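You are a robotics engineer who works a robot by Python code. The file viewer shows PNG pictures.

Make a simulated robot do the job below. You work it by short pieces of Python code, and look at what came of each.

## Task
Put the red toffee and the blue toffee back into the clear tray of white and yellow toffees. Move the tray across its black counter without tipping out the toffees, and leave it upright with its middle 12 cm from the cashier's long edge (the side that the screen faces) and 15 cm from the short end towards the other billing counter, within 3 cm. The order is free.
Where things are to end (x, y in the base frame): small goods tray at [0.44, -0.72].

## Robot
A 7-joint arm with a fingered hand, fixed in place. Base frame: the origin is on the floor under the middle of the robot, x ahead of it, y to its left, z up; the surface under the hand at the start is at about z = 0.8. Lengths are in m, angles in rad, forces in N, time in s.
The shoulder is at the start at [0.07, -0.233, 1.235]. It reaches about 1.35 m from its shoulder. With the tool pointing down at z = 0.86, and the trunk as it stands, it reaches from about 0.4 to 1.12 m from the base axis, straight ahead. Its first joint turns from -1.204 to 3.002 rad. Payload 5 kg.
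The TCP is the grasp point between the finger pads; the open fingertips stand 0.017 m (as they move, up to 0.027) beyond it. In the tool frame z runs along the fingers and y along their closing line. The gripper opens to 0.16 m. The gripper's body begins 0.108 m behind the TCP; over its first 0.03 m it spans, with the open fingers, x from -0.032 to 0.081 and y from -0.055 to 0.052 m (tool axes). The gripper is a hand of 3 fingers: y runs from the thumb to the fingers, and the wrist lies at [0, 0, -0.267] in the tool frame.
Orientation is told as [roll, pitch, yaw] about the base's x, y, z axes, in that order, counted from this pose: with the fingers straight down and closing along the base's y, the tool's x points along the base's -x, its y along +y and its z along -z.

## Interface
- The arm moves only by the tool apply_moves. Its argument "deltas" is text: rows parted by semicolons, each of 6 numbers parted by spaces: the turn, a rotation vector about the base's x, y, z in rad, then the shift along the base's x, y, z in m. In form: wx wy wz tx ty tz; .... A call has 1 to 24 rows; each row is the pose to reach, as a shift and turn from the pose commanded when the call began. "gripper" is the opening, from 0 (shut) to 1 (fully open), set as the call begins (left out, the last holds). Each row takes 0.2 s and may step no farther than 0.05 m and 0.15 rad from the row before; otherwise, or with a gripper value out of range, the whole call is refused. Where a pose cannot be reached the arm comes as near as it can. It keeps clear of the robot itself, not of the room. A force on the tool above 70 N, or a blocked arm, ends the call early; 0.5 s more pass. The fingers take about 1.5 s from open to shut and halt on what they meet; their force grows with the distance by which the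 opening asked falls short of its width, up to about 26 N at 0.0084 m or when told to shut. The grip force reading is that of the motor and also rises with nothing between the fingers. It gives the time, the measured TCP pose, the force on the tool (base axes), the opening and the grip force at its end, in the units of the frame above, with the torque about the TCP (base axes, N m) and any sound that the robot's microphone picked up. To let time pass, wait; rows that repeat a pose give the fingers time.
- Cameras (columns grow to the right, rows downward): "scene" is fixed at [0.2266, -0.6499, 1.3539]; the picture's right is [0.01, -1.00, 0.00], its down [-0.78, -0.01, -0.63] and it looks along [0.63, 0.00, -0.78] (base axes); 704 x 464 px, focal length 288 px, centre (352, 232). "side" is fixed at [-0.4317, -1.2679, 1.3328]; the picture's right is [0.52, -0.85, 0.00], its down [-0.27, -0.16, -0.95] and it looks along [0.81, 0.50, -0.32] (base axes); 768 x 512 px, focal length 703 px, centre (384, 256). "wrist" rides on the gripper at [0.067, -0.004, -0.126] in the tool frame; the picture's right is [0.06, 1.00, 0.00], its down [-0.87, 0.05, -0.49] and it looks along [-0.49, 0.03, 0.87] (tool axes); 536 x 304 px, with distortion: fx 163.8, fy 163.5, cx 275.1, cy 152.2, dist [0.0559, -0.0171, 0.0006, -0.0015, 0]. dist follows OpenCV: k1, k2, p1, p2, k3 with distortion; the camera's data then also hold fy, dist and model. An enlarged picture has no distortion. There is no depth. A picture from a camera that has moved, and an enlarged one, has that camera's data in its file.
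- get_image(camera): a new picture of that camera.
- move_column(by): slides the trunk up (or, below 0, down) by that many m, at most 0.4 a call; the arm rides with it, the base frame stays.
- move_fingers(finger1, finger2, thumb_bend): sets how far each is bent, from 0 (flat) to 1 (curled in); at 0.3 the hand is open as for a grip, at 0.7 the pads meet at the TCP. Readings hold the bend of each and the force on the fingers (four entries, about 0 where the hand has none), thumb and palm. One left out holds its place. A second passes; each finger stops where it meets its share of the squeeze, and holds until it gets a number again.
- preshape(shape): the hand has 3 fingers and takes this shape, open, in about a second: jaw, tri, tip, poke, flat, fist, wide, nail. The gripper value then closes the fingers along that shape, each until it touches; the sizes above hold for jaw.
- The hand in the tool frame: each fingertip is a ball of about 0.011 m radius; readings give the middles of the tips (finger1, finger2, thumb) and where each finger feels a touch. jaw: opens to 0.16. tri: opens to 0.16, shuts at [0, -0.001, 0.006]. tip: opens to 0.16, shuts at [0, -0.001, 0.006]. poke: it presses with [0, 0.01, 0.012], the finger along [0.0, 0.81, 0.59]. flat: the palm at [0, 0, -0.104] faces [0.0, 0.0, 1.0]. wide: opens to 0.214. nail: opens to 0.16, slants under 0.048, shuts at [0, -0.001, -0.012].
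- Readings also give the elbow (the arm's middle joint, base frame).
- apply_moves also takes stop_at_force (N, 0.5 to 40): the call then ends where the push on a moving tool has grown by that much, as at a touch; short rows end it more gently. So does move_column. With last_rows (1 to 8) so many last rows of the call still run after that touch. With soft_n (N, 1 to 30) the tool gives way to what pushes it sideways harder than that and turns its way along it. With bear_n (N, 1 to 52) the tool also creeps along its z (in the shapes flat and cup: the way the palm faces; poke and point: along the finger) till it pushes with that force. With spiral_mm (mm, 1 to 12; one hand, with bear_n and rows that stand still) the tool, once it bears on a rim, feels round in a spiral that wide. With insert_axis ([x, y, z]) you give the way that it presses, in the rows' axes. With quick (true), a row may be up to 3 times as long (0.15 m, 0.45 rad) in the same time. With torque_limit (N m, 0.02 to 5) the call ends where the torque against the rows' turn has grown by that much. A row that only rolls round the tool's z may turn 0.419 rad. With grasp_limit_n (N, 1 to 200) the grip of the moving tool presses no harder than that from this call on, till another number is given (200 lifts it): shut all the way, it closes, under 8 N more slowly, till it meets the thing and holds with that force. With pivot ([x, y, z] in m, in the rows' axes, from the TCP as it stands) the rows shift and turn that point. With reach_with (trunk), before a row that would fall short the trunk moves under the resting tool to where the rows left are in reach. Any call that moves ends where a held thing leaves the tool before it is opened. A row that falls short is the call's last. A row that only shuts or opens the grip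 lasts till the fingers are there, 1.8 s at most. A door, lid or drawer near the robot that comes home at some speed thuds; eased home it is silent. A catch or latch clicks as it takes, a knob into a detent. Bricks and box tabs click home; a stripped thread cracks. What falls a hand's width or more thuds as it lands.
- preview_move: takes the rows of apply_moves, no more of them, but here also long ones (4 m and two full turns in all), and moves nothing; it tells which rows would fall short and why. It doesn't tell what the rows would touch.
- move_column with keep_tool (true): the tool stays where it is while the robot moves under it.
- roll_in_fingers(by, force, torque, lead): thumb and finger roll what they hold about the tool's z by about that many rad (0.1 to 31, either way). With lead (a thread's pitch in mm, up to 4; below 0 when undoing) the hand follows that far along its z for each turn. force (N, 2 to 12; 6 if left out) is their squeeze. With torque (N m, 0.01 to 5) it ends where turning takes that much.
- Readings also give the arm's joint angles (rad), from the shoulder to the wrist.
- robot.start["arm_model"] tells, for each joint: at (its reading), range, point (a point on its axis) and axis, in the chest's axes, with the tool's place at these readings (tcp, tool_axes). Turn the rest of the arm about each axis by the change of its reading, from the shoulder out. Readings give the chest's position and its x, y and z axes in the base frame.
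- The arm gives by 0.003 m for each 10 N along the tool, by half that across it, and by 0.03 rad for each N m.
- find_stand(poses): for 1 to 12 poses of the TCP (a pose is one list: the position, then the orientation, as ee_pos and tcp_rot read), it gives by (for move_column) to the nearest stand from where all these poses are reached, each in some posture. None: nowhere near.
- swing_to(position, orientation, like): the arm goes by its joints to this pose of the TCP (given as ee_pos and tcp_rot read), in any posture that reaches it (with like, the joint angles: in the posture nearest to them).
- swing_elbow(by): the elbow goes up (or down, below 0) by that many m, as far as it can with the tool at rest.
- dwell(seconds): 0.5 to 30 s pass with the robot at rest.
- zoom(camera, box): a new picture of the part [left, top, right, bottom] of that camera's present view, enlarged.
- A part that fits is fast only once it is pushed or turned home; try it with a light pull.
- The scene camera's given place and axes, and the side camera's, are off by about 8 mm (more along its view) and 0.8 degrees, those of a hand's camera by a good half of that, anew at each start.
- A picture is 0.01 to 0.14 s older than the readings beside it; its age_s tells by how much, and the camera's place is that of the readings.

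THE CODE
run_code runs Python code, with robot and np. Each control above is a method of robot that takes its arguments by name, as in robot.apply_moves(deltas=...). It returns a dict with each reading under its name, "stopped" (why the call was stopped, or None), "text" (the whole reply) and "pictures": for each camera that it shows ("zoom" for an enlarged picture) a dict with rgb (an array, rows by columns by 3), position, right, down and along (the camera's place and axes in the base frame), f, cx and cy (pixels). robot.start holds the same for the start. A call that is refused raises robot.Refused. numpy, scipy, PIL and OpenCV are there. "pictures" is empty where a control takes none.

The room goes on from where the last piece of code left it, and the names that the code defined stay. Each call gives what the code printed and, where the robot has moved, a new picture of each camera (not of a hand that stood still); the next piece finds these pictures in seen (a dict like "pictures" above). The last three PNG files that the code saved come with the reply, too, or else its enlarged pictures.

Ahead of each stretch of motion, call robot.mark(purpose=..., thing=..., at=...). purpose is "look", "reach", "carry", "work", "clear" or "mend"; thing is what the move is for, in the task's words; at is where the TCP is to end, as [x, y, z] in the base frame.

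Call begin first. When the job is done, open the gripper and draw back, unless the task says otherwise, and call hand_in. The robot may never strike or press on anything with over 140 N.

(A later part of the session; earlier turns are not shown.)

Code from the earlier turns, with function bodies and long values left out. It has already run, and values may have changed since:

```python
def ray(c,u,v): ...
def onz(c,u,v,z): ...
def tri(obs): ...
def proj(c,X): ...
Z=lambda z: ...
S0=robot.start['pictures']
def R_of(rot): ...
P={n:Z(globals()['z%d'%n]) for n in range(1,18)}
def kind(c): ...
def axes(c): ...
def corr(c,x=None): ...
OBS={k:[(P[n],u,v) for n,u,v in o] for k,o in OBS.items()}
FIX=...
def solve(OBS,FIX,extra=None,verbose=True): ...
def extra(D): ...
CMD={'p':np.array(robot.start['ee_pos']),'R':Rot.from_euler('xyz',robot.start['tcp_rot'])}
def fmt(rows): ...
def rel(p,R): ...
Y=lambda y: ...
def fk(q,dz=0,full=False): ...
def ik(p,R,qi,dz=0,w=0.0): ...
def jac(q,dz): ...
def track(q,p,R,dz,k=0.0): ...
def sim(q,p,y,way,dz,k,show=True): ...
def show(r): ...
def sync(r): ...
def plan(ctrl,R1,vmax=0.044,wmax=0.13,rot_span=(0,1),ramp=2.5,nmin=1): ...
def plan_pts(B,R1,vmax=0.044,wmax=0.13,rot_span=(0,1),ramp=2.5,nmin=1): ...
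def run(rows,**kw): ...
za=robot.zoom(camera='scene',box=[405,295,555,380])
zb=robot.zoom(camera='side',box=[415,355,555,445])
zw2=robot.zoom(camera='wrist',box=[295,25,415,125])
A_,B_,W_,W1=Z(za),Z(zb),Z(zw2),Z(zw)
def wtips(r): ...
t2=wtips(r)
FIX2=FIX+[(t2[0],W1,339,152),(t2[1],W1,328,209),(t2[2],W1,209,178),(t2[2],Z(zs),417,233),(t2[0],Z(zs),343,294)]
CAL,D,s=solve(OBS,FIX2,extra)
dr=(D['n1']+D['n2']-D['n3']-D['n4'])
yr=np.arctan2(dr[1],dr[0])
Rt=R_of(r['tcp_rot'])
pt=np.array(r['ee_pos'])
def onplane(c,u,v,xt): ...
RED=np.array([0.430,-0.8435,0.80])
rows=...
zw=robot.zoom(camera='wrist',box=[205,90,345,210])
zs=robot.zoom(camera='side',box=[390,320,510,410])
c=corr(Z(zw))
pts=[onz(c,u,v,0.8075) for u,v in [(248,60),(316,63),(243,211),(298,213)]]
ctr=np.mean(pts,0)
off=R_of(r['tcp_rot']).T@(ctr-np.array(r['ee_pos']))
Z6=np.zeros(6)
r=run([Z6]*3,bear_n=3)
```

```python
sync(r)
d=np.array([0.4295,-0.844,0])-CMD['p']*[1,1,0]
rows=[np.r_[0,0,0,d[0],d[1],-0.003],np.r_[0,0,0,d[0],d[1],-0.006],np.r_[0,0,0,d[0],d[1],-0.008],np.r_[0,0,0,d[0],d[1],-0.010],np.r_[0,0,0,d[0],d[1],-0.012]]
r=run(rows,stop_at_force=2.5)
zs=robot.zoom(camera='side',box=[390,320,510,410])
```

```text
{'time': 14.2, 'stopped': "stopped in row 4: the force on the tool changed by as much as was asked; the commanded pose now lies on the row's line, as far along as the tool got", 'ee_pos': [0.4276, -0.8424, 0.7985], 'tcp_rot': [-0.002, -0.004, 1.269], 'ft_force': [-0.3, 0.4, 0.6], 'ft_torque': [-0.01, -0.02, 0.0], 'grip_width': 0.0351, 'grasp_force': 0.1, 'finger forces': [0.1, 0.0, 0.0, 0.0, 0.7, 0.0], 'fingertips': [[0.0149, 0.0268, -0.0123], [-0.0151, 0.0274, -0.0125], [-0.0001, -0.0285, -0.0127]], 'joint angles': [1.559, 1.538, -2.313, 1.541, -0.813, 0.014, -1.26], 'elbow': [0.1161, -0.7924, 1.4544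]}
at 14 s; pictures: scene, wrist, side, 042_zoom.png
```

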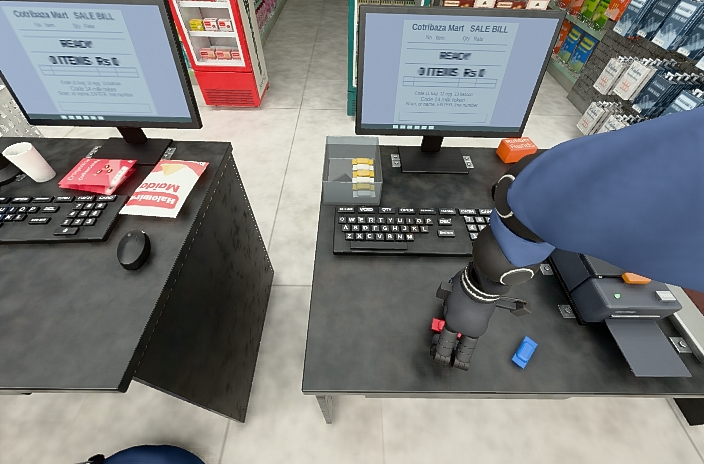

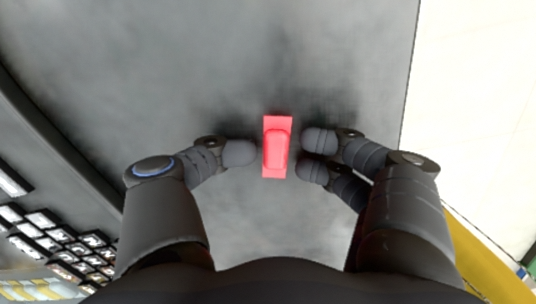

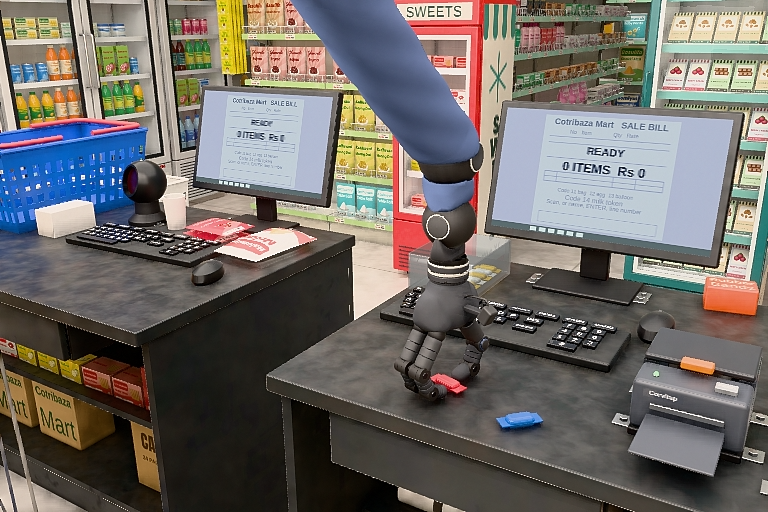

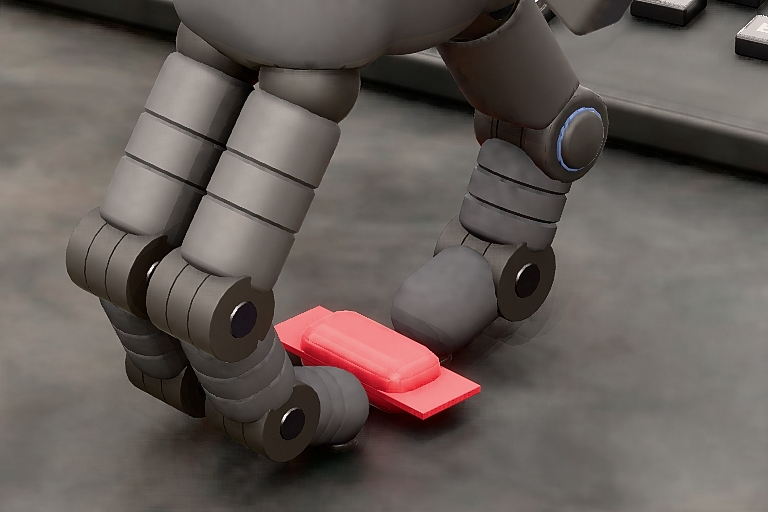

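```python
r=run([Z6],gripper=0,grasp_limit_n=5,bear_n=3);print(r['text'])
if r['grip_width']>0.012 and r['grasp_force']>2:
    robot.mark(purpose='carry',thing='red toffee',at=[0.8625,-0.622,0.806])
    r=run([np.r_[0,0,0,0,0,z] for z in (0.006,0.014,0.022,0.030)]);print(r['text'])
zs=robot.zoom(camera='side',box=[390,310,510,400])
zw=robot.zoom(camera='wrist',box=[205,90,345,210])
```

```text
{'time': 15.7, 'stopped': None, 'ee_pos': [0.4276, -0.8423, 0.7981], 'tcp_rot': [0.0, -0.004, 1.269], 'ft_force': [-0.2, -0.2, 2.4], 'ft_torque': [-0.01, 0.01, 0.03], 'grip_width': 0.0181, 'grasp_force': 4.7, 'finger forces': [3.0, 3.0, 0.1, 0.0, 4.9, 0.1], 'fingertips': [[0.0147, 0.0175, -0.0118], [-0.0142, 0.0177, -0.0123], [0.0003, -0.0227, -0.0141]], 'joint angles': [1.559, 1.536, -2.314, 1.539, -0.813, 0.016, -1.258], 'elbow': [0.1181, -0.7927, 1.457]}
time: 15.7
ee_pos: [0.4276, -0.8423, 0.7981]
tcp_rot: [0.0, -0.004, 1.269]
ft_force: [-0.2, -0.2, 2.4]
ft_torque: [-0.01, 0.01, 0.03]
grip_width: 0.0181
grasp_force: 4.7
shape: nail
bend: [0.71, 0.71, 0.55]
finger forces: [3.0, 3.0, 0.1, 0.0, 4.9, 0.1]
fingertips: [[0.0147, 0.0175, -0.0118], [-0.0142, 0.0177, -0.0123], [0.0003, -0.0227, -0.0141]]
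touch: [[0.0154, 0.011, -0.0094], [-0.0146, 0.0107, -0.0099], [0.0008, -0.0141, -0.0129]]
joint angles: [1.559, 1.536, -2.314, 1.539, -0.813, 0.016, -1.258]
elbow: [0.1181, -0.7927, 1.457]
joints allow a turn about the tool's z of: [4.189, -1.745]
trunk travel left (down, up): [-0.873, 0.067]
chest position: [0.0023, -0.0096, 1.4818]
chest axes: [[1.0, 0.0, -0.0019], [0.0, 1.0, 0.0068], [0.0019, -0.0068, 1.0]]
{'time': 17.1, 'stopped': None, 'ee_pos': [0.429, -0.8426, 0.8272], 'tcp_rot': [-0.002, -0.004, 1.269], 'ft_force': [-0.2, 0.0, -0.4], 'ft_torque': [0.01, 0.02, 0.01], 'grip_width': 0.0176, 'grasp_force': 4.9, 'finger forces': [2.3, 2.2, 0.0, 0.0, 4.6, 0.1], 'fingertips': [[0.0147, 0.0175, -0.0118], [-0.0142, 0.0177, -0.0123], [0.0004, -0.0232, -0.0126]], 'joint angles': [1.59, 1.583, -2.258, 1.574, -0.899, -0.009, -1.279], 'elbow': [0.0928, -0.7942, 1.4605]}
time: 17.1
ee_pos: [0.429, -0.8426, 0.8272]
tcp_rot: [-0.002, -0.004, 1.269]
ft_force: [-0.2, 0.0, -0.4]
ft_torque: [0.01, 0.02, 0.01]
grip_width: 0.0176
grasp_force: 4.9
shape: nail
bend: [0.71, 0.71, 0.55]
finger forces: [2.3, 2.2, 0.0, 0.0, 4.6, 0.1]
fingertips: [[0.0147, 0.0175, -0.0118], [-0.0142, 0.0177, -0.0123], [0.0004, -0.0232, -0.0126]]
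touch: [[0.0156, 0.0089, -0.0116], [-0.0161, 0.0094, -0.0124], [0.0001, -0.0131, -0.013]]
joint angles: [1.59, 1.583, -2.258, 1.574, -0.899, -0.009, -1.279]
elbow: [0.0928, -0.7942, 1.4605]
joints allow a turn about the tool's z of: [4.189, -1.571]
trunk travel left (down, up): [-0.873, 0.067]
chest position: [0.0023, -0.0099, 1.4818]
chest axes: [[1.0, 0.0, -0.0019], [0.0, 1.0, 0.007], [0.0019, -0.007, 1.0]]
at 17 s; pictures: scene, wrist, side, 046_zoom.png, 047_zoom.png
```

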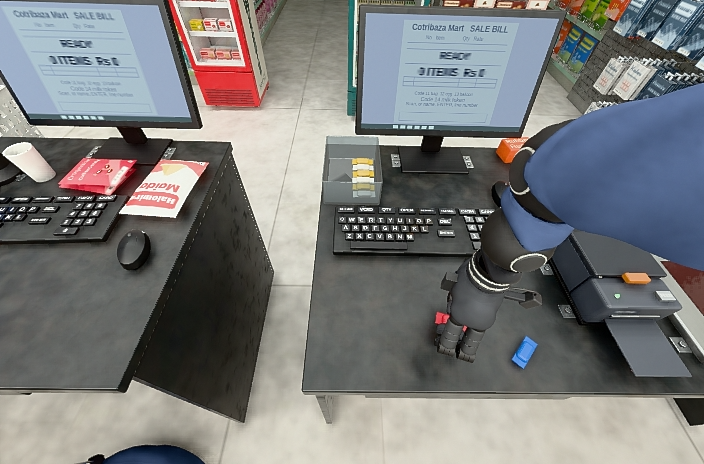

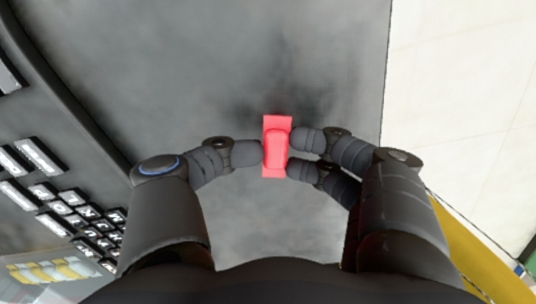

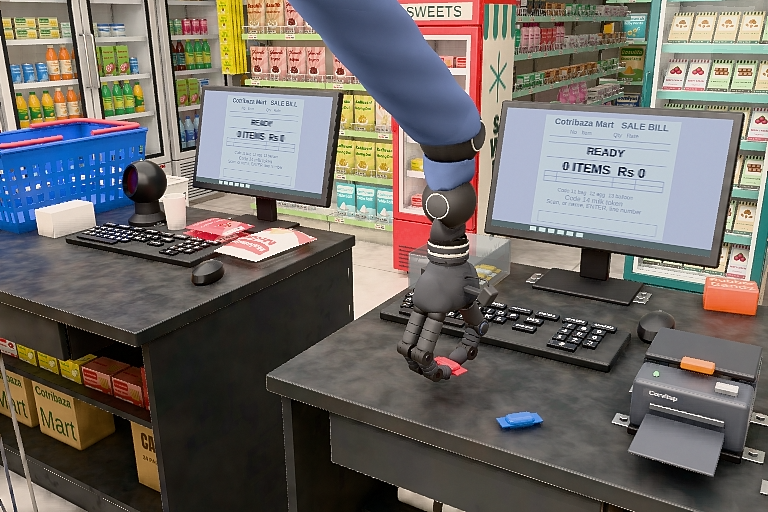

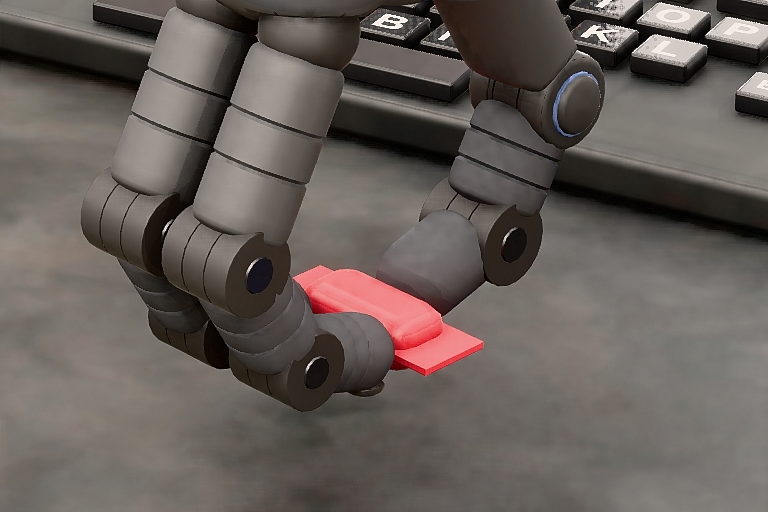

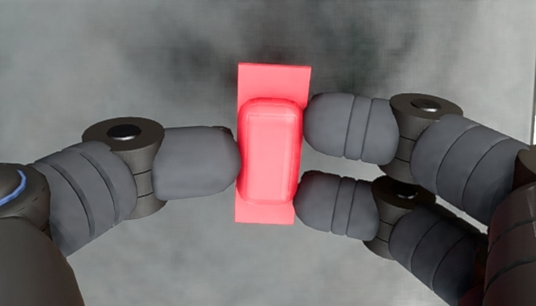

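```python
sync(r)
rows=plan([(0.45,-0.83,0.95),(0.70,-0.66,0.96),(0.86,-0.622,0.97),(0.861,-0.622,0.90)],Y(np.pi/2),vmax=0.042,rot_span=(0.1,0.8))
print(len(rows));print(np.array(rows)[:,3:]+CMD['p'])
pv=robot.preview_move(deltas=fmt(rows));print(pv['text'])
if 'every row is in reach' in pv['text']:
    r=run(rows)
    zc=robot.zoom(camera='scene',box=[295,105,415,215])
    zs=robot.zoom(camera='side',box=[385,180,545,310])
    zw=robot.zoom(camera='wrist',box=[120,0,430,230])
```

```text
16
[[ 0.4307 -0.8415  0.835 ]
 [ 0.44   -0.8356  0.8565]
 [ 0.4646 -0.8199  0.8841]
 [ 0.4946 -0.8012  0.9036]
 [ 0.5269 -0.7816  0.9179]
 [ 0.5604 -0.7619  0.9287]
 [ 0.5948 -0.7424  0.9369]
 [ 0.6299 -0.7233  0.9431]
 [ 0.6655 -0.7047  0.9475]
 [ 0.7015 -0.6867  0.9501]
 [ 0.738  -0.6694  0.9507]
 [ 0.7749 -0.6531  0.9488]
 [ 0.812  -0.6382  0.9428]
 [ 0.847  -0.626   0.9275]
 [ 0.86   -0.6222  0.908 ]
 [ 0.861  -0.622   0.9   ]]
every row is in reach
fingertips at the last pose, as now bent (base frame): [[0.842, -0.637, 0.912], [0.842, -0.607, 0.912], [0.883, -0.622, 0.913]]
{'time': 21.4, 'stopped': None, 'ee_pos': [0.8584, -0.6222, 0.9002], 'tcp_rot': [-0.001, 0.004, 1.569], 'ft_force': [-0.7, 0.2, 0.0], 'ft_torque': [-0.01, -0.03, 0.01], 'grip_width': 0.0178, 'grasp_force': 5.6, 'finger forces': [2.3, 2.2, 0.0, 0.0, 4.6, 0.1], 'fingertips': [[0.0147, 0.0175, -0.0118], [-0.0142, 0.0177, -0.0123], [0.0004, -0.0232, -0.0126]], 'joint angles': [1.489, 0.855, -1.993, 1.077, -1.11, 0.164, -1.293], 'elbow': [0.4612, -0.6352, 1.4477]}
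at 21 s; pictures: scene, wrist, side, 051_zoom.png, 052_zoom.png, 053_zoom.png
```

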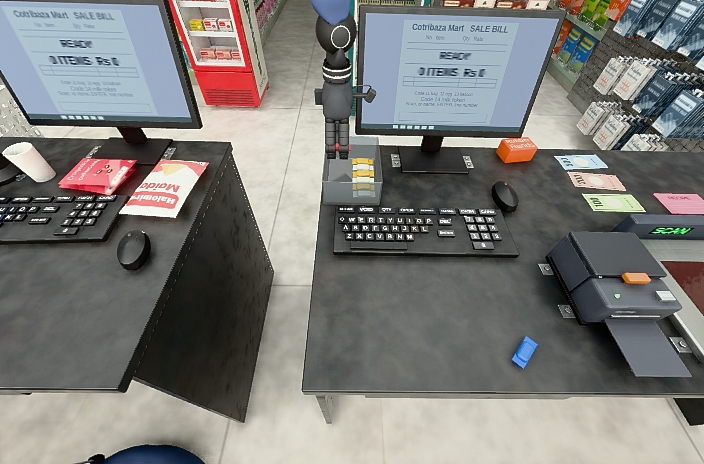

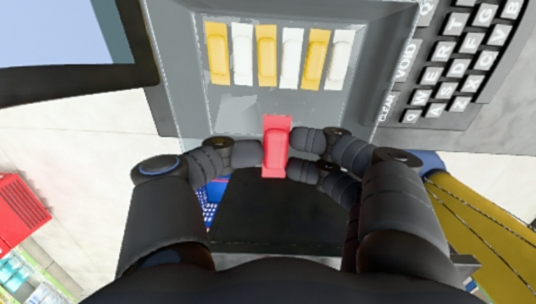

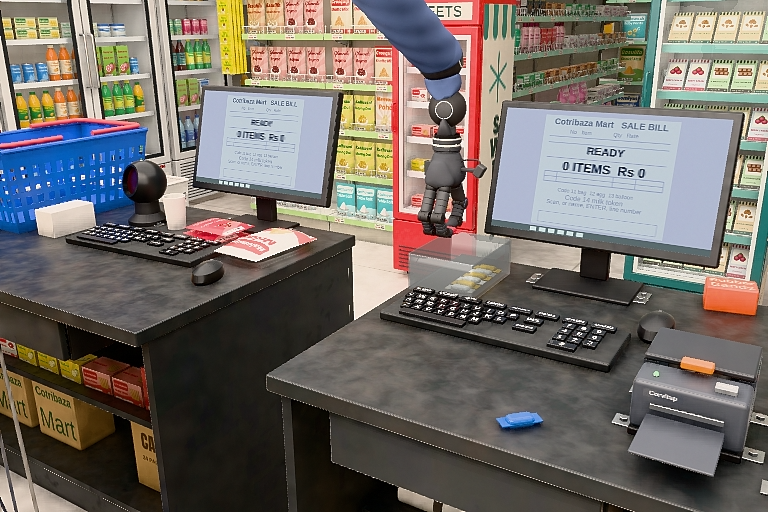

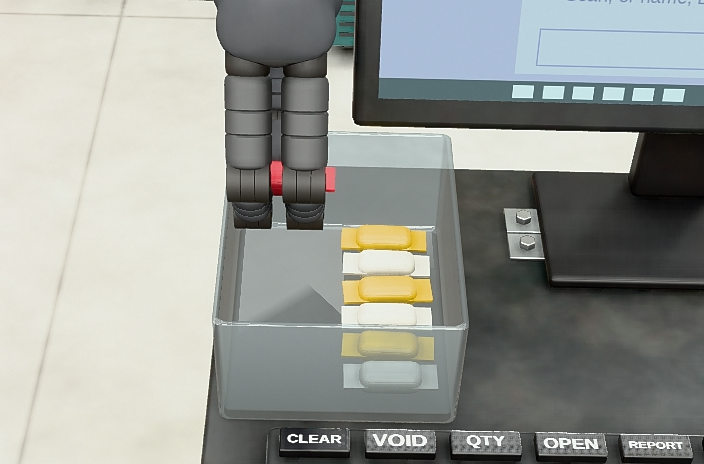

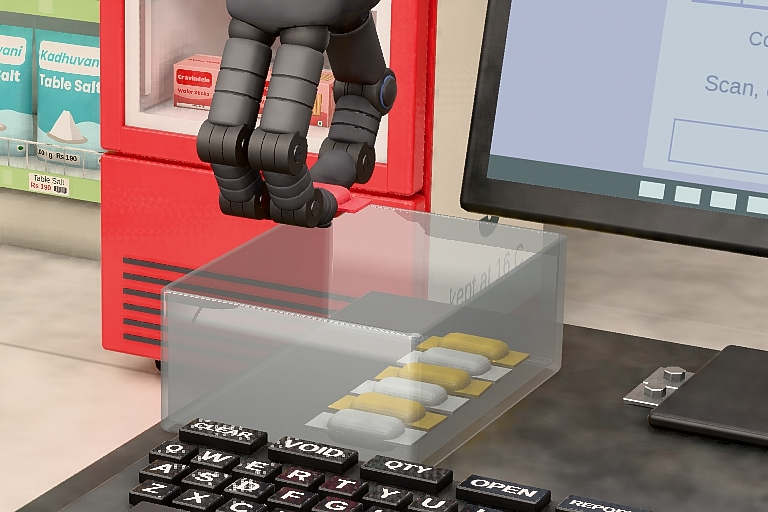

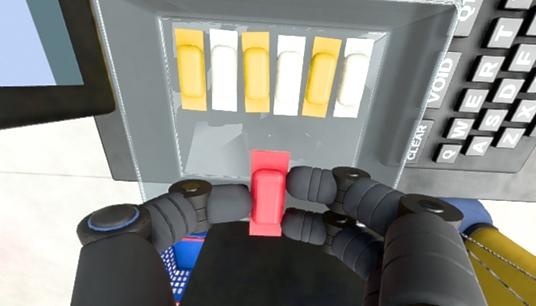

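```python
W3=Z(zw);C3=Z(zc);D3=Z(zs)
c=corr(W3)
print('far rim',[onz(c,u,v,0.878) for u,v in [(94,5),(141,195)]])
print('near rim',[onz(c,u,v,0.878) for u,v in [(461,8),(396,185)]])
print('wings w',[onz(c,u,v,0.811) for u,v in [(176,28),(183,109),(375,39),(358,117)]])
a=corr(C3)
print('wings s',[onz(a,u,v,0.811) for u,v in [(426,231),(341,228),(438,389),(343,387)]])
print('rim s',[onz(a,u,v,0.878) for u,v in [(214,321),(468,325),(450,135)]])
t3=wtips(r)
Rt=R_of(r['tcp_rot']);pt=np.array(r['ee_pos'])
print('f2 knuckle outer in scene',onplane(C3,226,183,-0.029),'pred knuckle centre',proj(a,pt+Rt@[0,0.069,-0.056]),proj(a,pt+Rt@[-0.029,0.069,-0.056]),proj(a,pt+Rt@[0.029,0.069,-0.056]))
print('side: f1 mid',onplane(D3,299,152,0.029),'th mid',onplane(D3,388,92,0.016),'f1 dist',onplane(D3,315,209,0.028),'th dist',onplane(D3,366,160,0.014))
print('held',[Rt.T@(onz(c,u,v,pt[2]+0.0095)-pt) for u,v in [(251,150),(290,151),(249,235),(281,236)]])
```

```text
far rim [array([ 0.9593, -0.7204,  0.878 ]), array([ 0.9594, -0.6028,  0.878 ])]
near rim [array([ 0.7592, -0.7302,  0.878 ]), array([ 0.7586, -0.6239,  0.878 ])]
wings w [array([ 0.9388, -0.7216,  0.811 ]), array([ 0.941 , -0.6604,  0.811 ]), array([ 0.7766, -0.7234,  0.811 ]), array([ 0.775 , -0.6629,  0.811 ])]
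wings s [array([ 0.944 , -0.7198,  0.811 ]), array([ 0.9453, -0.6587,  0.811 ]), array([ 0.7824, -0.7211,  0.811 ]), array([ 0.7824, -0.6607,  0.811 ])]
rim s [array([ 0.766 , -0.5839,  0.878 ]), array([ 0.7672, -0.7321,  0.878 ]), array([ 0.9616, -0.7317,  0.878 ])]
f2 knuckle outer in scene [-0.029   0.0657 -0.0537] pred knuckle centre [278.6375 184.1874] [225.3829 183.093 ] [331.8426 185.2808]
side: f1 mid [ 0.029   0.0695 -0.0568] th mid [ 0.016  -0.0622 -0.0578] f1 dist [ 0.028   0.0485 -0.0209] th dist [ 0.014  -0.0403 -0.024 ]
held [array([ 0.0321, -0.0113, -0.0094]), array([ 0.0329,  0.0112, -0.0094]), array([-0.0294, -0.0113, -0.0096]), array([-0.0288,  0.0115, -0.0096])]
at 21 s; pictures: none, as the robot has not moved
```

```python
sync(r)
robot.mark(purpose='carry',thing='red toffee',at=[0.862,-0.623,0.802])
rows=plan([(0.862,-0.623,0.88),(0.862,-0.623,0.836)],Y(np.pi/2),vmax=0.022,ramp=1.5)
r=run(rows);sync(r)
d=np.array([0.862,-0.623,0])-CMD['p']*[1,1,0];d=np.clip(d,-0.002,0.002)
rows=[np.r_[0,0,0,d[0],d[1],z-CMD['p'][2]] for z in np.linspace(CMD['p'][2],0.7995,9)[1:]]
r=run(rows,stop_at_force=2.5)
zc=robot.zoom(camera='scene',box=[295,115,415,215])
zs=robot.zoom(camera='side',box=[385,200,545,315])
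```

```text
{'time': 23.5, 'stopped': None, 'ee_pos': [0.8656, -0.6212, 0.836], 'tcp_rot': [0.006, -0.002, 1.57], 'ft_force': [0.9, -0.9, -0.2], 'ft_torque': [-0.02, 0.0, -0.01], 'grip_width': 0.0178, 'grasp_force': 5.5, 'finger forces': [2.1, 2.3, 0.0, 0.1, 4.4, 0.0], 'fingertips': [[0.0147, 0.0175, -0.0118], [-0.0142, 0.0177, -0.0123], [0.0004, -0.0232, -0.0126]], 'joint angles': [1.393, 0.789, -1.991, 0.946, -1.045, 0.199, -1.33], 'elbow': [0.4795, -0.6044, 1.404]}
{'time': 25.8, 'stopped': "stopped in row 8: the force on the tool changed by as much as was asked; the commanded pose now lies on the row's line, as far along as the tool got", 'ee_pos': [0.8608, -0.6238, 0.8029], 'tcp_rot': [0.006, -0.002, 1.57], 'ft_force': [0.8, 0.0, 0.3], 'ft_torque': [-0.01, -0.01, 0.05], 'grip_width': 0.017, 'grasp_force': 4.6, 'finger forces': [2.4, 2.2, 0.0, 0.0, 4.5, 0.1], 'fingertips': [[0.0147, 0.0175, -0.0118], [-0.0142, 0.0177, -0.0123], [-0.0002, -0.0236, -0.0118]], 'joint angles': [1.347, 0.768, -1.991, 0.899, -1.011, 0.208, -1.342], 'elbow': [0.4849, -0.5992, 1.3816]}
at 26 s; pictures: scene, wrist, side, 057_zoom.png, 058_zoom.png
```

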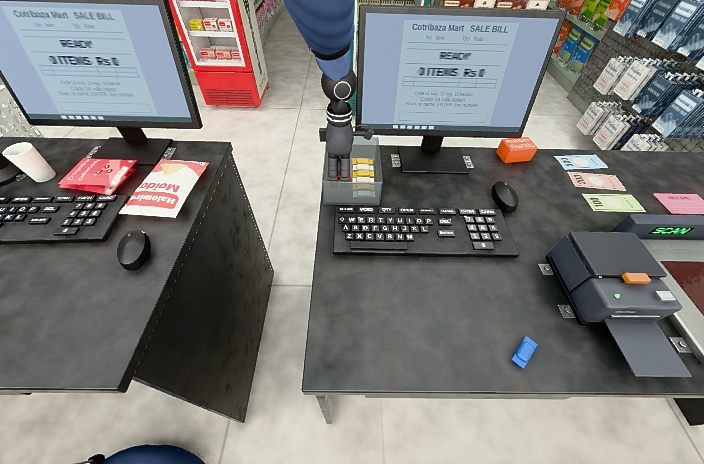

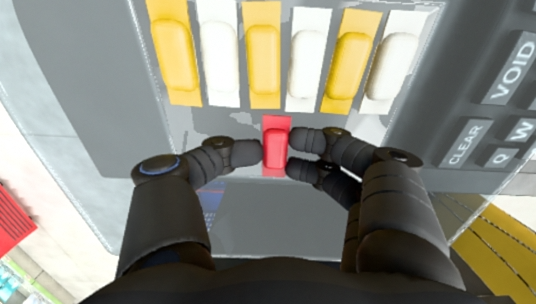

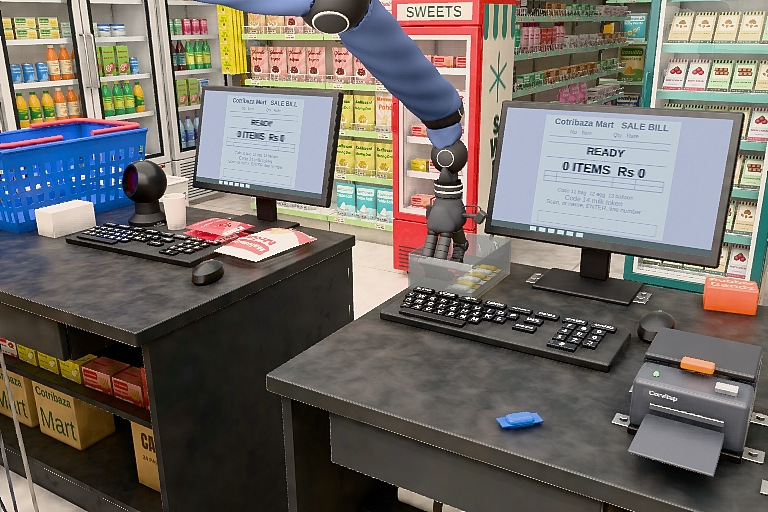

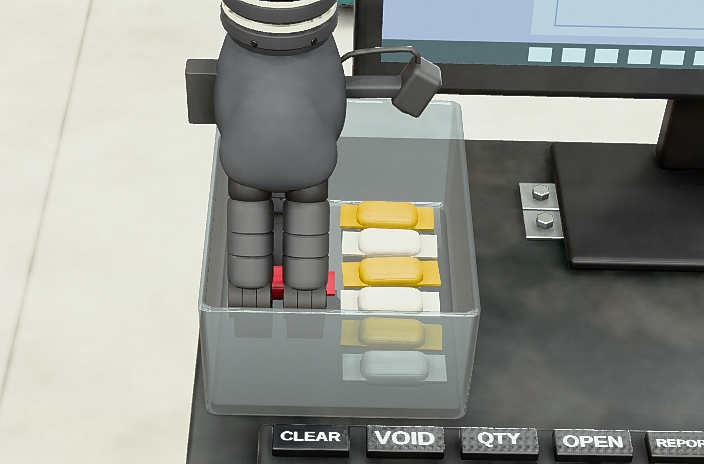

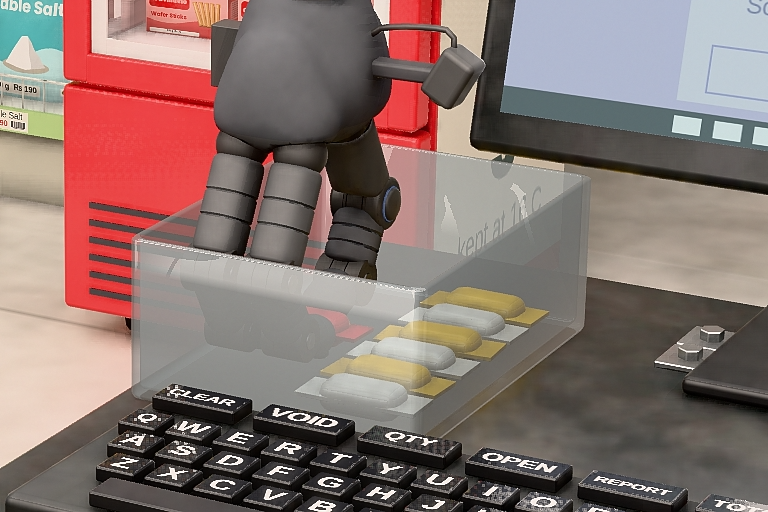

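```python
robot.mark(purpose='clear',thing='red toffee',at=[0.861,-0.624,0.90])
rows=[Z6]+[np.r_[0,0,0,0,0,z] for z in (0.006,0.02,0.042,0.068,0.09,0.10)]
r=run(rows,gripper=0.029/0.16)
robot.mark(purpose='reach',thing='clear tray',at=[0.861,-0.657,0.866])
rows=plan([(0.856,-0.626,0.935),(0.852,-0.645,0.93),(0.860,-0.657,0.925)],Y(0),wmax=0.145,ramp=1.5)
print(len(rows))
r=run(rows,gripper=1)
r=robot.preshape(shape='wide');print(r['text'])
zc=robot.zoom(camera='scene',box=[285,85,425,215])
zs=robot.zoom(camera='side',box=[375,170,555,310])
zw=robot.zoom(camera='wrist',box=[90,0,460,260])
```

```text
{'time': 28.6, 'stopped': None, 'ee_pos': [0.8629, -0.6241, 0.9034], 'tcp_rot': [0.006, -0.002, 1.57], 'ft_force': [0.6, -0.4, -0.4], 'ft_torque': [0.0, -0.04, 0.0], 'grip_width': 0.0294, 'grasp_force': 0.1, 'finger forces': [0.0, 0.0, 0.1, 0.0, 0.1, 0.1], 'fingertips': [[0.0149, 0.0251, -0.012], [-0.015, 0.0251, -0.0104], [-0.0004, -0.0272, -0.0132]], 'joint angles': [1.478, 0.846, -1.969, 1.044, -1.133, 0.169, -1.319], 'elbow': [0.465, -0.6312, 1.4406]}
13
{'time': 31.7, 'stopped': None, 'ee_pos': [0.8606, -0.6593, 0.9262], 'tcp_rot': [-0.002, -0.004, -0.001], 'ft_force': [0.1, 0.2, 0.1], 'ft_torque': [-0.03, 0.0, 0.03], 'grip_width': 0.1598, 'grasp_force': 0.1, 'finger forces': [0.0, 0.0, 0.1, 0.0, 0.0, 0.1], 'fingertips': [[0.0147, 0.0901, 0.0061], [-0.015, 0.0914, 0.0058], [0.0007, -0.0921, 0.0049]], 'joint angles': [1.384, 0.89, -1.696, 0.983, -1.272, 0.044, 0.108], 'elbow': [0.443, -0.6463, 1.4135]}
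time: 32.6
ee_pos: [0.8618, -0.6582, 0.925]
tcp_rot: [-0.002, -0.004, 0.001]
ft_force: [0.2, 0.1, -0.1]
ft_torque: [0.0, 0.0, -0.02]
grip_width: 0.2139
grasp_force: 0.1
shape: wide
bend: [0.08, 0.08, 0.0]
finger forces: [0.0, 0.1, 0.1, 0.0, 0.0, 0.0]
fingertips: [[0.0147, 0.1177, -0.0112], [-0.0145, 0.1187, -0.0115], [-0.0007, -0.1193, -0.0153]]
joint angles: [1.384, 0.89, -1.698, 0.981, -1.272, 0.044, 0.105]
elbow: [0.443, -0.6463, 1.4135]
trunk travel left (down, up): [-0.883, 0.057]
chest position: [0.008, -0.0085, 1.4886]
chest axes: [[1.0, 0.0, -0.0048], [0.0, 1.0, 0.0058], [0.0048, -0.0058, 1.0]]
at 33 s; pictures: scene, wrist, side, 063_zoom.png, 064_zoom.png, 065_zoom.png
```

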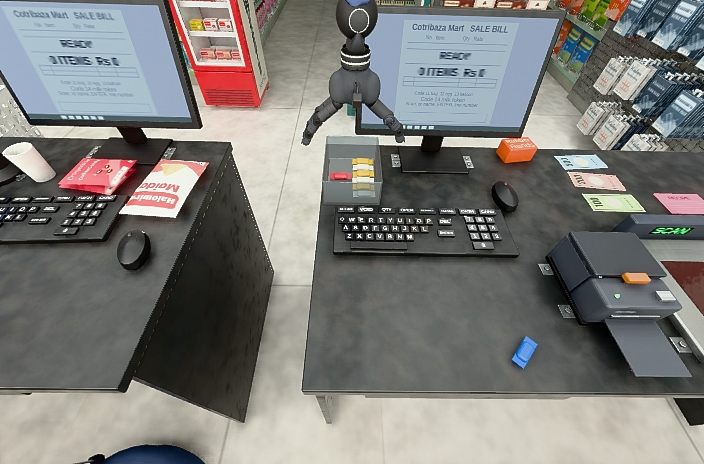

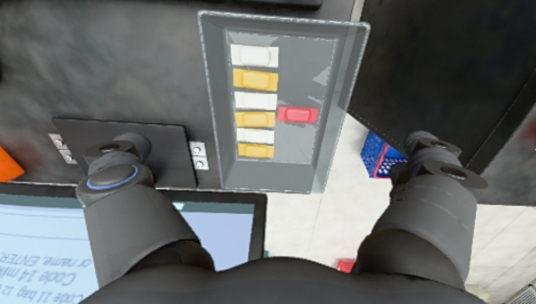

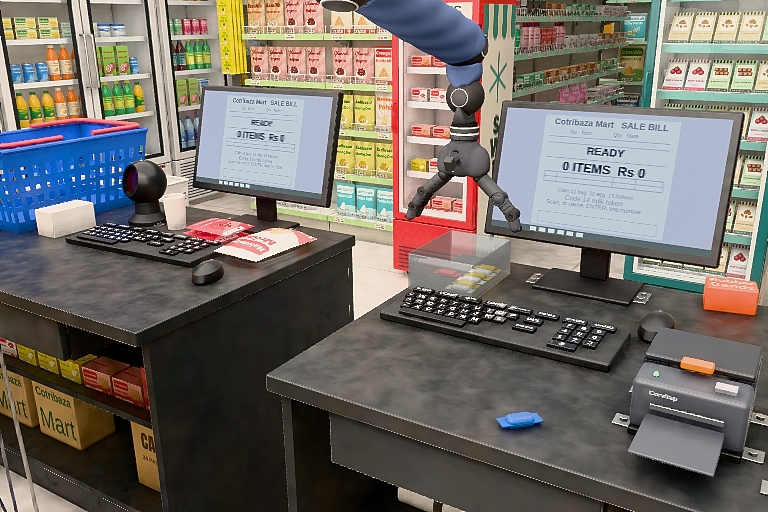

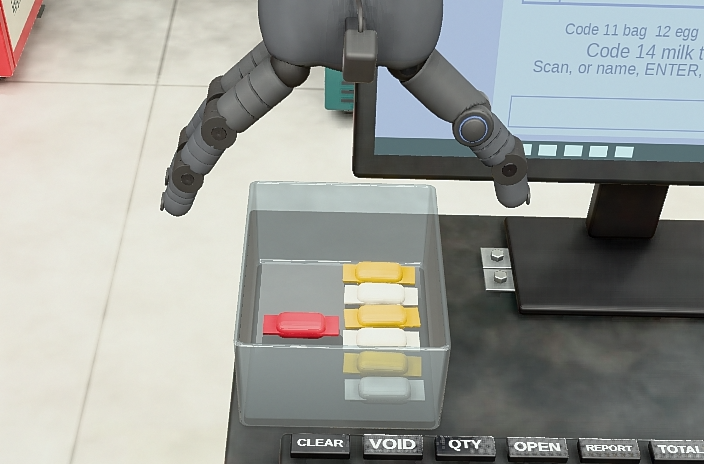

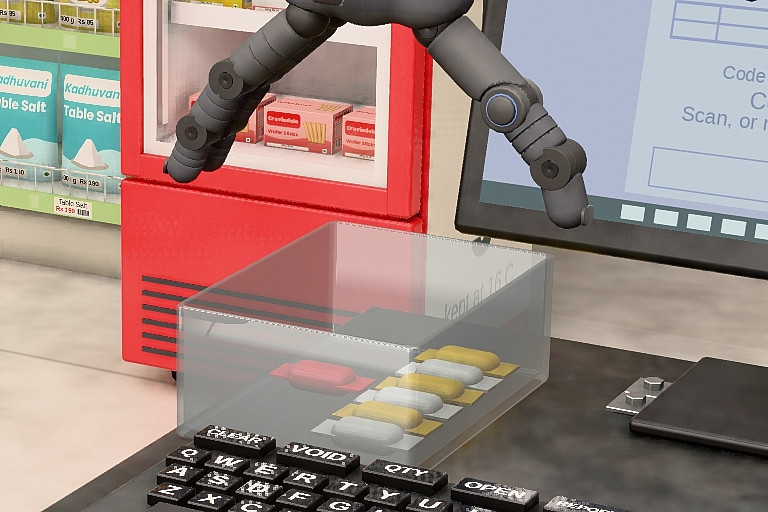

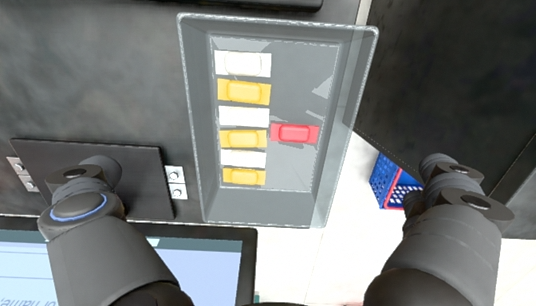

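```python
W4=Z(zw);C4=Z(zc);D4=Z(zs)
cw,ca,cb=corr(W4),corr(C4),corr(D4)
for n,w_,a_,b_ in [('NR',(177,13),(450,349),(415,349)),('NL',(379,27),(234,344),(177,306)),('FR',(204,223),(436,186),(553,255)),('FL',(326,228),(249,182),(332,222))]:
    print(n,onz(cw,*w_,0.878),tri([(cw,*w_),(ca,*a_),(cb,*b_)]))
print('screen BL',tri([(cw,256,228),(ca,353,175),(cb,455,228)]))
print('kbd far',onz(cw,320,9,0.812),onz(cw,200,3,0.812))
Rt=R_of(robot.start['tcp_rot']);pt=np.array(robot.start['ee_pos'])
print('open 0.16: f1 mid',onplane(P[8],203,258,0.029),'f1 dist',onplane(P[8],189,345,0.028),'th mid',onplane(P[8],468,276,0.016),'th dist',onplane(P[8],510,371,0.014))
Rt=R_of(r['tcp_rot']);pt=np.array(r['ee_pos'])
print('wide: f1 mid',onplane(C4,218,134,0.029),'f1 dist',onplane(C4,185,180,0.028),'th mid',onplane(C4,473,129,0.016),'th dist',onplane(C4,509,169,0.014))
```

```text
NR [ 0.7622 -0.7315  0.878 ] (array([ 0.7626, -0.7314,  0.8793]), [0.0005, 0.0003, 0.0003])
NL [ 0.7616 -0.5824  0.878 ] (array([ 0.7624, -0.5837,  0.8798]), [0.0007, 0.0005, 0.001])
FR [ 0.9645 -0.7314  0.878 ] (array([ 0.9616, -0.7311,  0.8789]), [0.0015, 0.0018, 0.0013])
FL [ 0.9624 -0.5802  0.878 ] (array([ 0.9631, -0.5808,  0.8769]), [0.001, 0.0006, 0.0007])
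screen BL (array([ 0.9607, -0.666 ,  0.8863]), [0.0009, 0.001, 0.0001])
kbd far [ 0.7404 -0.6158  0.812 ] [ 0.7427 -0.7326  0.812 ]
open 0.16: f1 mid [ 0.029   0.0701 -0.0594] f1 dist [ 0.028   0.0846 -0.021 ] th mid [ 0.016  -0.0691 -0.0583] th dist [ 0.014  -0.0869 -0.0201]
wide: f1 mid [ 0.029   0.0833 -0.0701] f1 dist [ 0.028   0.1078 -0.0356] th mid [ 0.016  -0.0814 -0.0698] th dist [ 0.014  -0.1095 -0.0401]
at 33 s; pictures: none, as the robot has not moved
```

```python
zc2=robot.zoom(camera='scene',box=[335,105,420,165])
zs2=robot.zoom(camera='side',box=[450,200,560,275])
zw2=robot.zoom(camera='wrist',box=[200,165,300,225])
```

```text
at 33 s; pictures: 067_zoom.png, 068_zoom.png, 069_zoom.png
```

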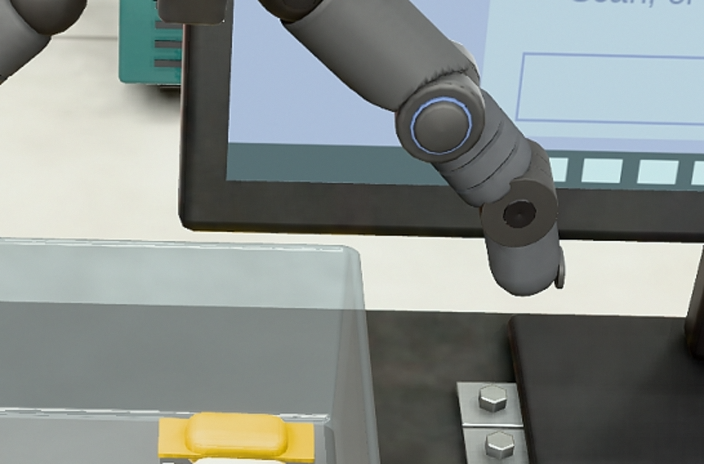

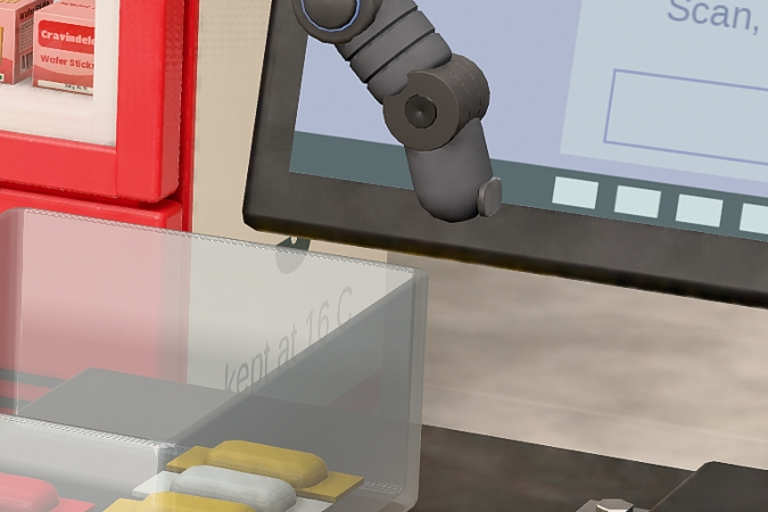

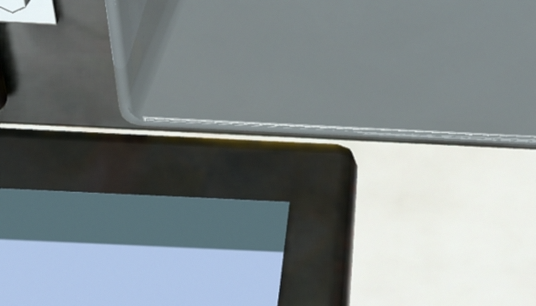

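```python
ca,cb,cw=corr(Z(zc2)),corr(Z(zs2)),corr(Z(zw2))
print('display corner',tri([(ca,226,180),(cb,289,171),(cw,289,202)]))
print('frame corner',tri([(ca,179,228),(cb,243,226),(cw,355,148)]))
print('rim corner',tri([(ca,359,247),(cb,428,270),(cw,121,121)]))
print('display TL',tri([(corr(S0['scene']),365.5,12),(corr(S0['side']),509,107.5)]))
# silhouette rays of the lower edge at y=-0.70, in the x-z plane
for n,c,pts in [('scene',ca,[(200,231),(470,238)]),('side',cb,[(260,231),(600,282)]),('wrist',cw,[(20,129),(330,145)])]:
    (p,d1),(p,d2)=ray(c,*pts[0]),ray(c,*pts[1]);nrm=np.cross(d1,d2)
    print(n,[(z,round(p[0]-(nrm[1]*(-0.70-p[1])+nrm[2]*(z-p[2]))/nrm[0],4)) for z in (0.88,0.885,0.89,0.895)])
```

```text
display corner (array([ 0.9623, -0.6811,  0.9048]), [0.0006, 0.0003, 0.0006])
frame corner (array([ 0.9634, -0.6649,  0.8835]), [0.0002, 0.0001, 0.0002])
rim corner (array([ 0.96  , -0.7316,  0.8799]), [0.0006, 0.0007, 0.0009])
display TL (array([ 1.0379, -0.6802,  1.1537]), [0.0003, 0.0003])
scene [(0.88, np.float64(0.9668)), (0.885, np.float64(0.9589)), (0.89, np.float64(0.9511)), (0.895, np.float64(0.9432))]
side [(0.88, np.float64(0.9725)), (0.885, np.float64(0.9569)), (0.89, np.float64(0.9414)), (0.895, np.float64(0.9258))]
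wrist [(0.88, np.float64(0.9662)), (0.885, np.float64(0.9614)), (0.89, np.float64(0.9566)), (0.895, np.float64(0.9518))]
at 33 s; pictures: none, as the robot has not moved
```

```python
sync(r)
robot.mark(purpose='reach',thing='clear tray',at=[0.862,-0.657,0.868])
rows=plan([(0.862,-0.657,0.90),(0.862,-0.657,0.868)],Y(0),vmax=0.02,ramp=2)
r=run(rows,gripper=0.84)
assert r['stopped'] is None and abs(r['ee_pos'][1]+0.657)<0.005
r=run([Z6],gripper=0,grasp_limit_n=18);print(r['text'])
zc=robot.zoom(camera='scene',box=[295,110,415,215])
zs=robot.zoom(camera='side',box=[385,195,545,310])
```

```text
{'time': 34.0, 'stopped': None, 'ee_pos': [0.8623, -0.6566, 0.8689], 'tcp_rot': [0.001, 0.001, 0.001], 'ft_force': [-0.2, -0.2, -0.1], 'ft_torque': [-0.01, -0.02, 0.01], 'grip_width': 0.1784, 'grasp_force': 0.0, 'finger forces': [0.1, 0.1, 0.0, 0.1, 0.1, 0.1], 'fingertips': [[0.0147, 0.0997, 0.0006], [-0.0149, 0.0998, -0.0005], [0.0005, -0.1029, -0.0012]], 'joint angles': [1.314, 0.846, -1.698, 0.902, -1.211, 0.056, 0.075], 'elbow': [0.456, -0.6283, 1.3861]}
{'time': 35.7, 'stopped': None, 'ee_pos': [0.8624, -0.6567, 0.8691], 'tcp_rot': [0.001, -0.001, 0.001], 'ft_force': [0.3, -0.1, 1.0], 'ft_torque': [-0.03, 0.0, 0.0], 'grip_width': 0.1481, 'grasp_force': 17.8, 'finger forces': [6.5, 5.3, 0.0, 0.0, 11.9, 0.0], 'fingertips': [[0.0152, 0.084, 0.0072], [-0.0149, 0.0829, 0.0073], [0.0005, -0.0853, 0.0047]], 'joint angles': [1.314, 0.848, -1.698, 0.904, -1.211, 0.054, 0.077], 'elbow': [0.4541, -0.6273, 1.384]}
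time: 35.7
ee_pos: [0.8624, -0.6567, 0.8691]
tcp_rot: [0.001, -0.001, 0.001]
ft_force: [0.3, -0.1, 1.0]
mean force: [0.01, 0.24, 0.01]
ft_torque: [-0.03, 0.0, 0.0]
grip_width: 0.1481
grasp_force: 17.8
shape: wide
bend: [0.34, 0.34, 0.32]
finger forces: [6.5, 5.3, 0.0, 0.0, 11.9, 0.0]
fingertips: [[0.0152, 0.084, 0.0072], [-0.0149, 0.0829, 0.0073], [0.0005, -0.0853, 0.0047]]
touch: [[0.015, 0.0742, 0.0014], [-0.0153, 0.0738, 0.0009], [0.0004, -0.0759, -0.0092]]
joint angles: [1.314, 0.848, -1.698, 0.904, -1.211, 0.054, 0.077]
elbow: [0.4541, -0.6273, 1.384]
joints allow a turn about the tool's z of: [3.142, -3.491]
trunk travel left (down, up): [-0.883, 0.057]
chest position: [0.0082, -0.0084, 1.4886]
chest axes: [[1.0, 0.0, -0.0049], [0.0, 1.0, 0.0057], [0.0049, -0.0057, 1.0]]
at 36 s; pictures: scene, wrist, side, 072_zoom.png, 073_zoom.png
```

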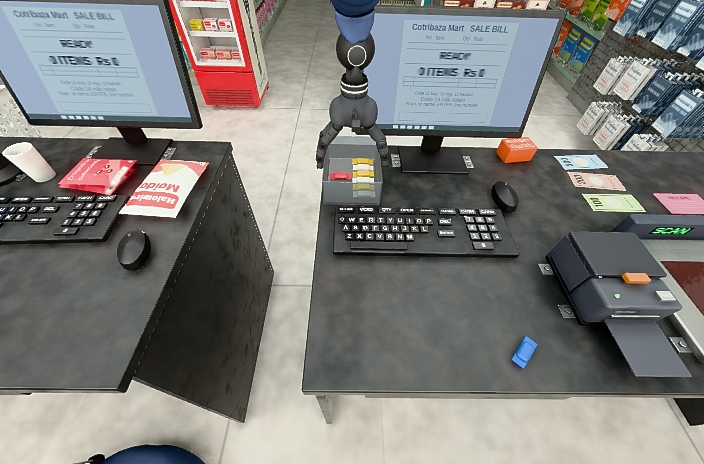

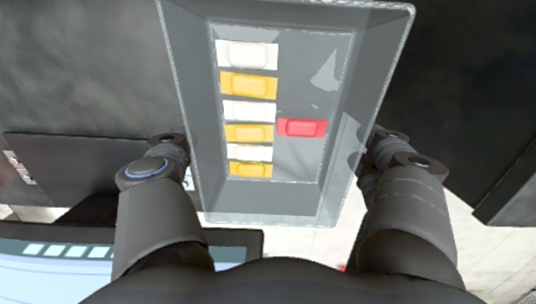

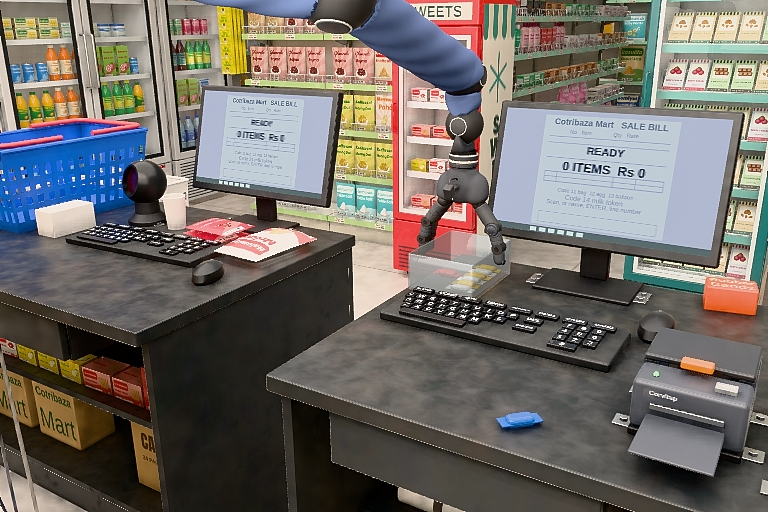

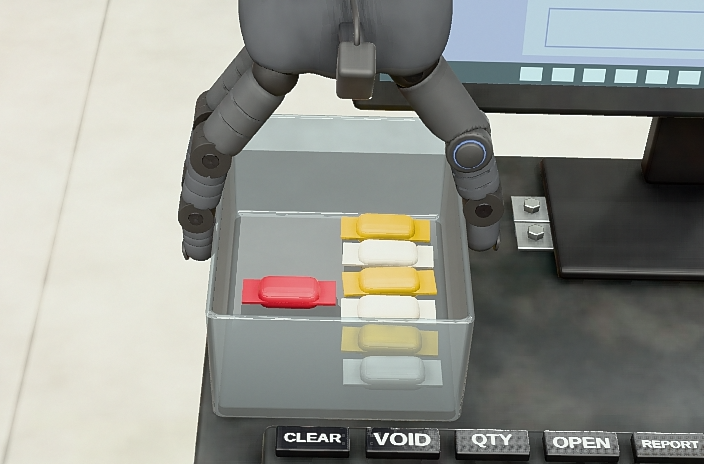

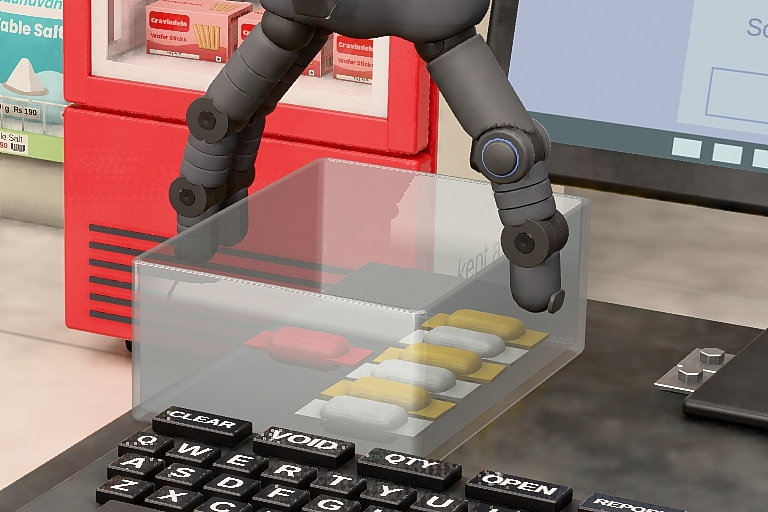

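```python
sync(r)
robot.mark(purpose='carry',thing='clear tray',at=[0.44,-0.72,0.869])
rows=[np.r_[0,0,0,x,0,z] for x,z in [(-0.002,0.002),(-0.006,0.003),(-0.010,0.003),(-0.012,0.004),(-0.012,0.009),(-0.012,0.018),(-0.012,0.029),(-0.013,0.040),(-0.017,0.049),(-0.022,0.053)]]
r=run(rows);print(r['text'])
zc=robot.zoom(camera='scene',box=[295,100,415,220])
zs=robot.zoom(camera='side',box=[375,180,545,315])
```

```text
{'time': 38.0, 'stopped': None, 'ee_pos': [0.8406, -0.657, 0.9228], 'tcp_rot': [-0.001, 0.007, 0.003], 'ft_force': [-0.1, -0.3, -2.8], 'ft_torque': [0.02, -0.04, 0.0], 'grip_width': 0.1452, 'grasp_force': 18.4, 'finger forces': [9.5, 10.0, 0.1, 0.0, 19.4, 0.0], 'fingertips': [[0.0148, 0.082, 0.0063], [-0.0149, 0.0826, 0.0058], [0.0, -0.085, 0.0058]], 'joint angles': [1.374, 0.93, -1.689, 1.054, -1.274, 0.026, 0.134], 'elbow': [0.4301, -0.6603, 1.4105]}
time: 38.0
ee_pos: [0.8406, -0.657, 0.9228]
tcp_rot: [-0.001, 0.007, 0.003]
ft_force: [-0.1, -0.3, -2.8]
ft_torque: [0.02, -0.04, 0.0]
grip_width: 0.1452
grasp_force: 18.4
shape: wide
bend: [0.34, 0.34, 0.33]
finger forces: [9.5, 10.0, 0.1, 0.0, 19.4, 0.0]
fingertips: [[0.0148, 0.082, 0.0063], [-0.0149, 0.0826, 0.0058], [0.0, -0.085, 0.0058]]
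touch: [[0.0148, 0.0731, 0.0014], [-0.0149, 0.0729, 0.0025], [0.0003, -0.0758, -0.009]]
joint angles: [1.374, 0.93, -1.689, 1.054, -1.274, 0.026, 0.134]
elbow: [0.4301, -0.6603, 1.4105]
joints allow a turn about the tool's z of: [2.967, -3.491]
trunk travel left (down, up): [-0.883, 0.057]
chest position: [0.007, -0.0082, 1.4903]
chest axes: [[1.0, 0.0002, -0.0045], [-0.0002, 1.0, 0.006], [0.0045, -0.006, 1.0]]
at 38 s; pictures: scene, wrist, side, 076_zoom.png, 077_zoom.png
```

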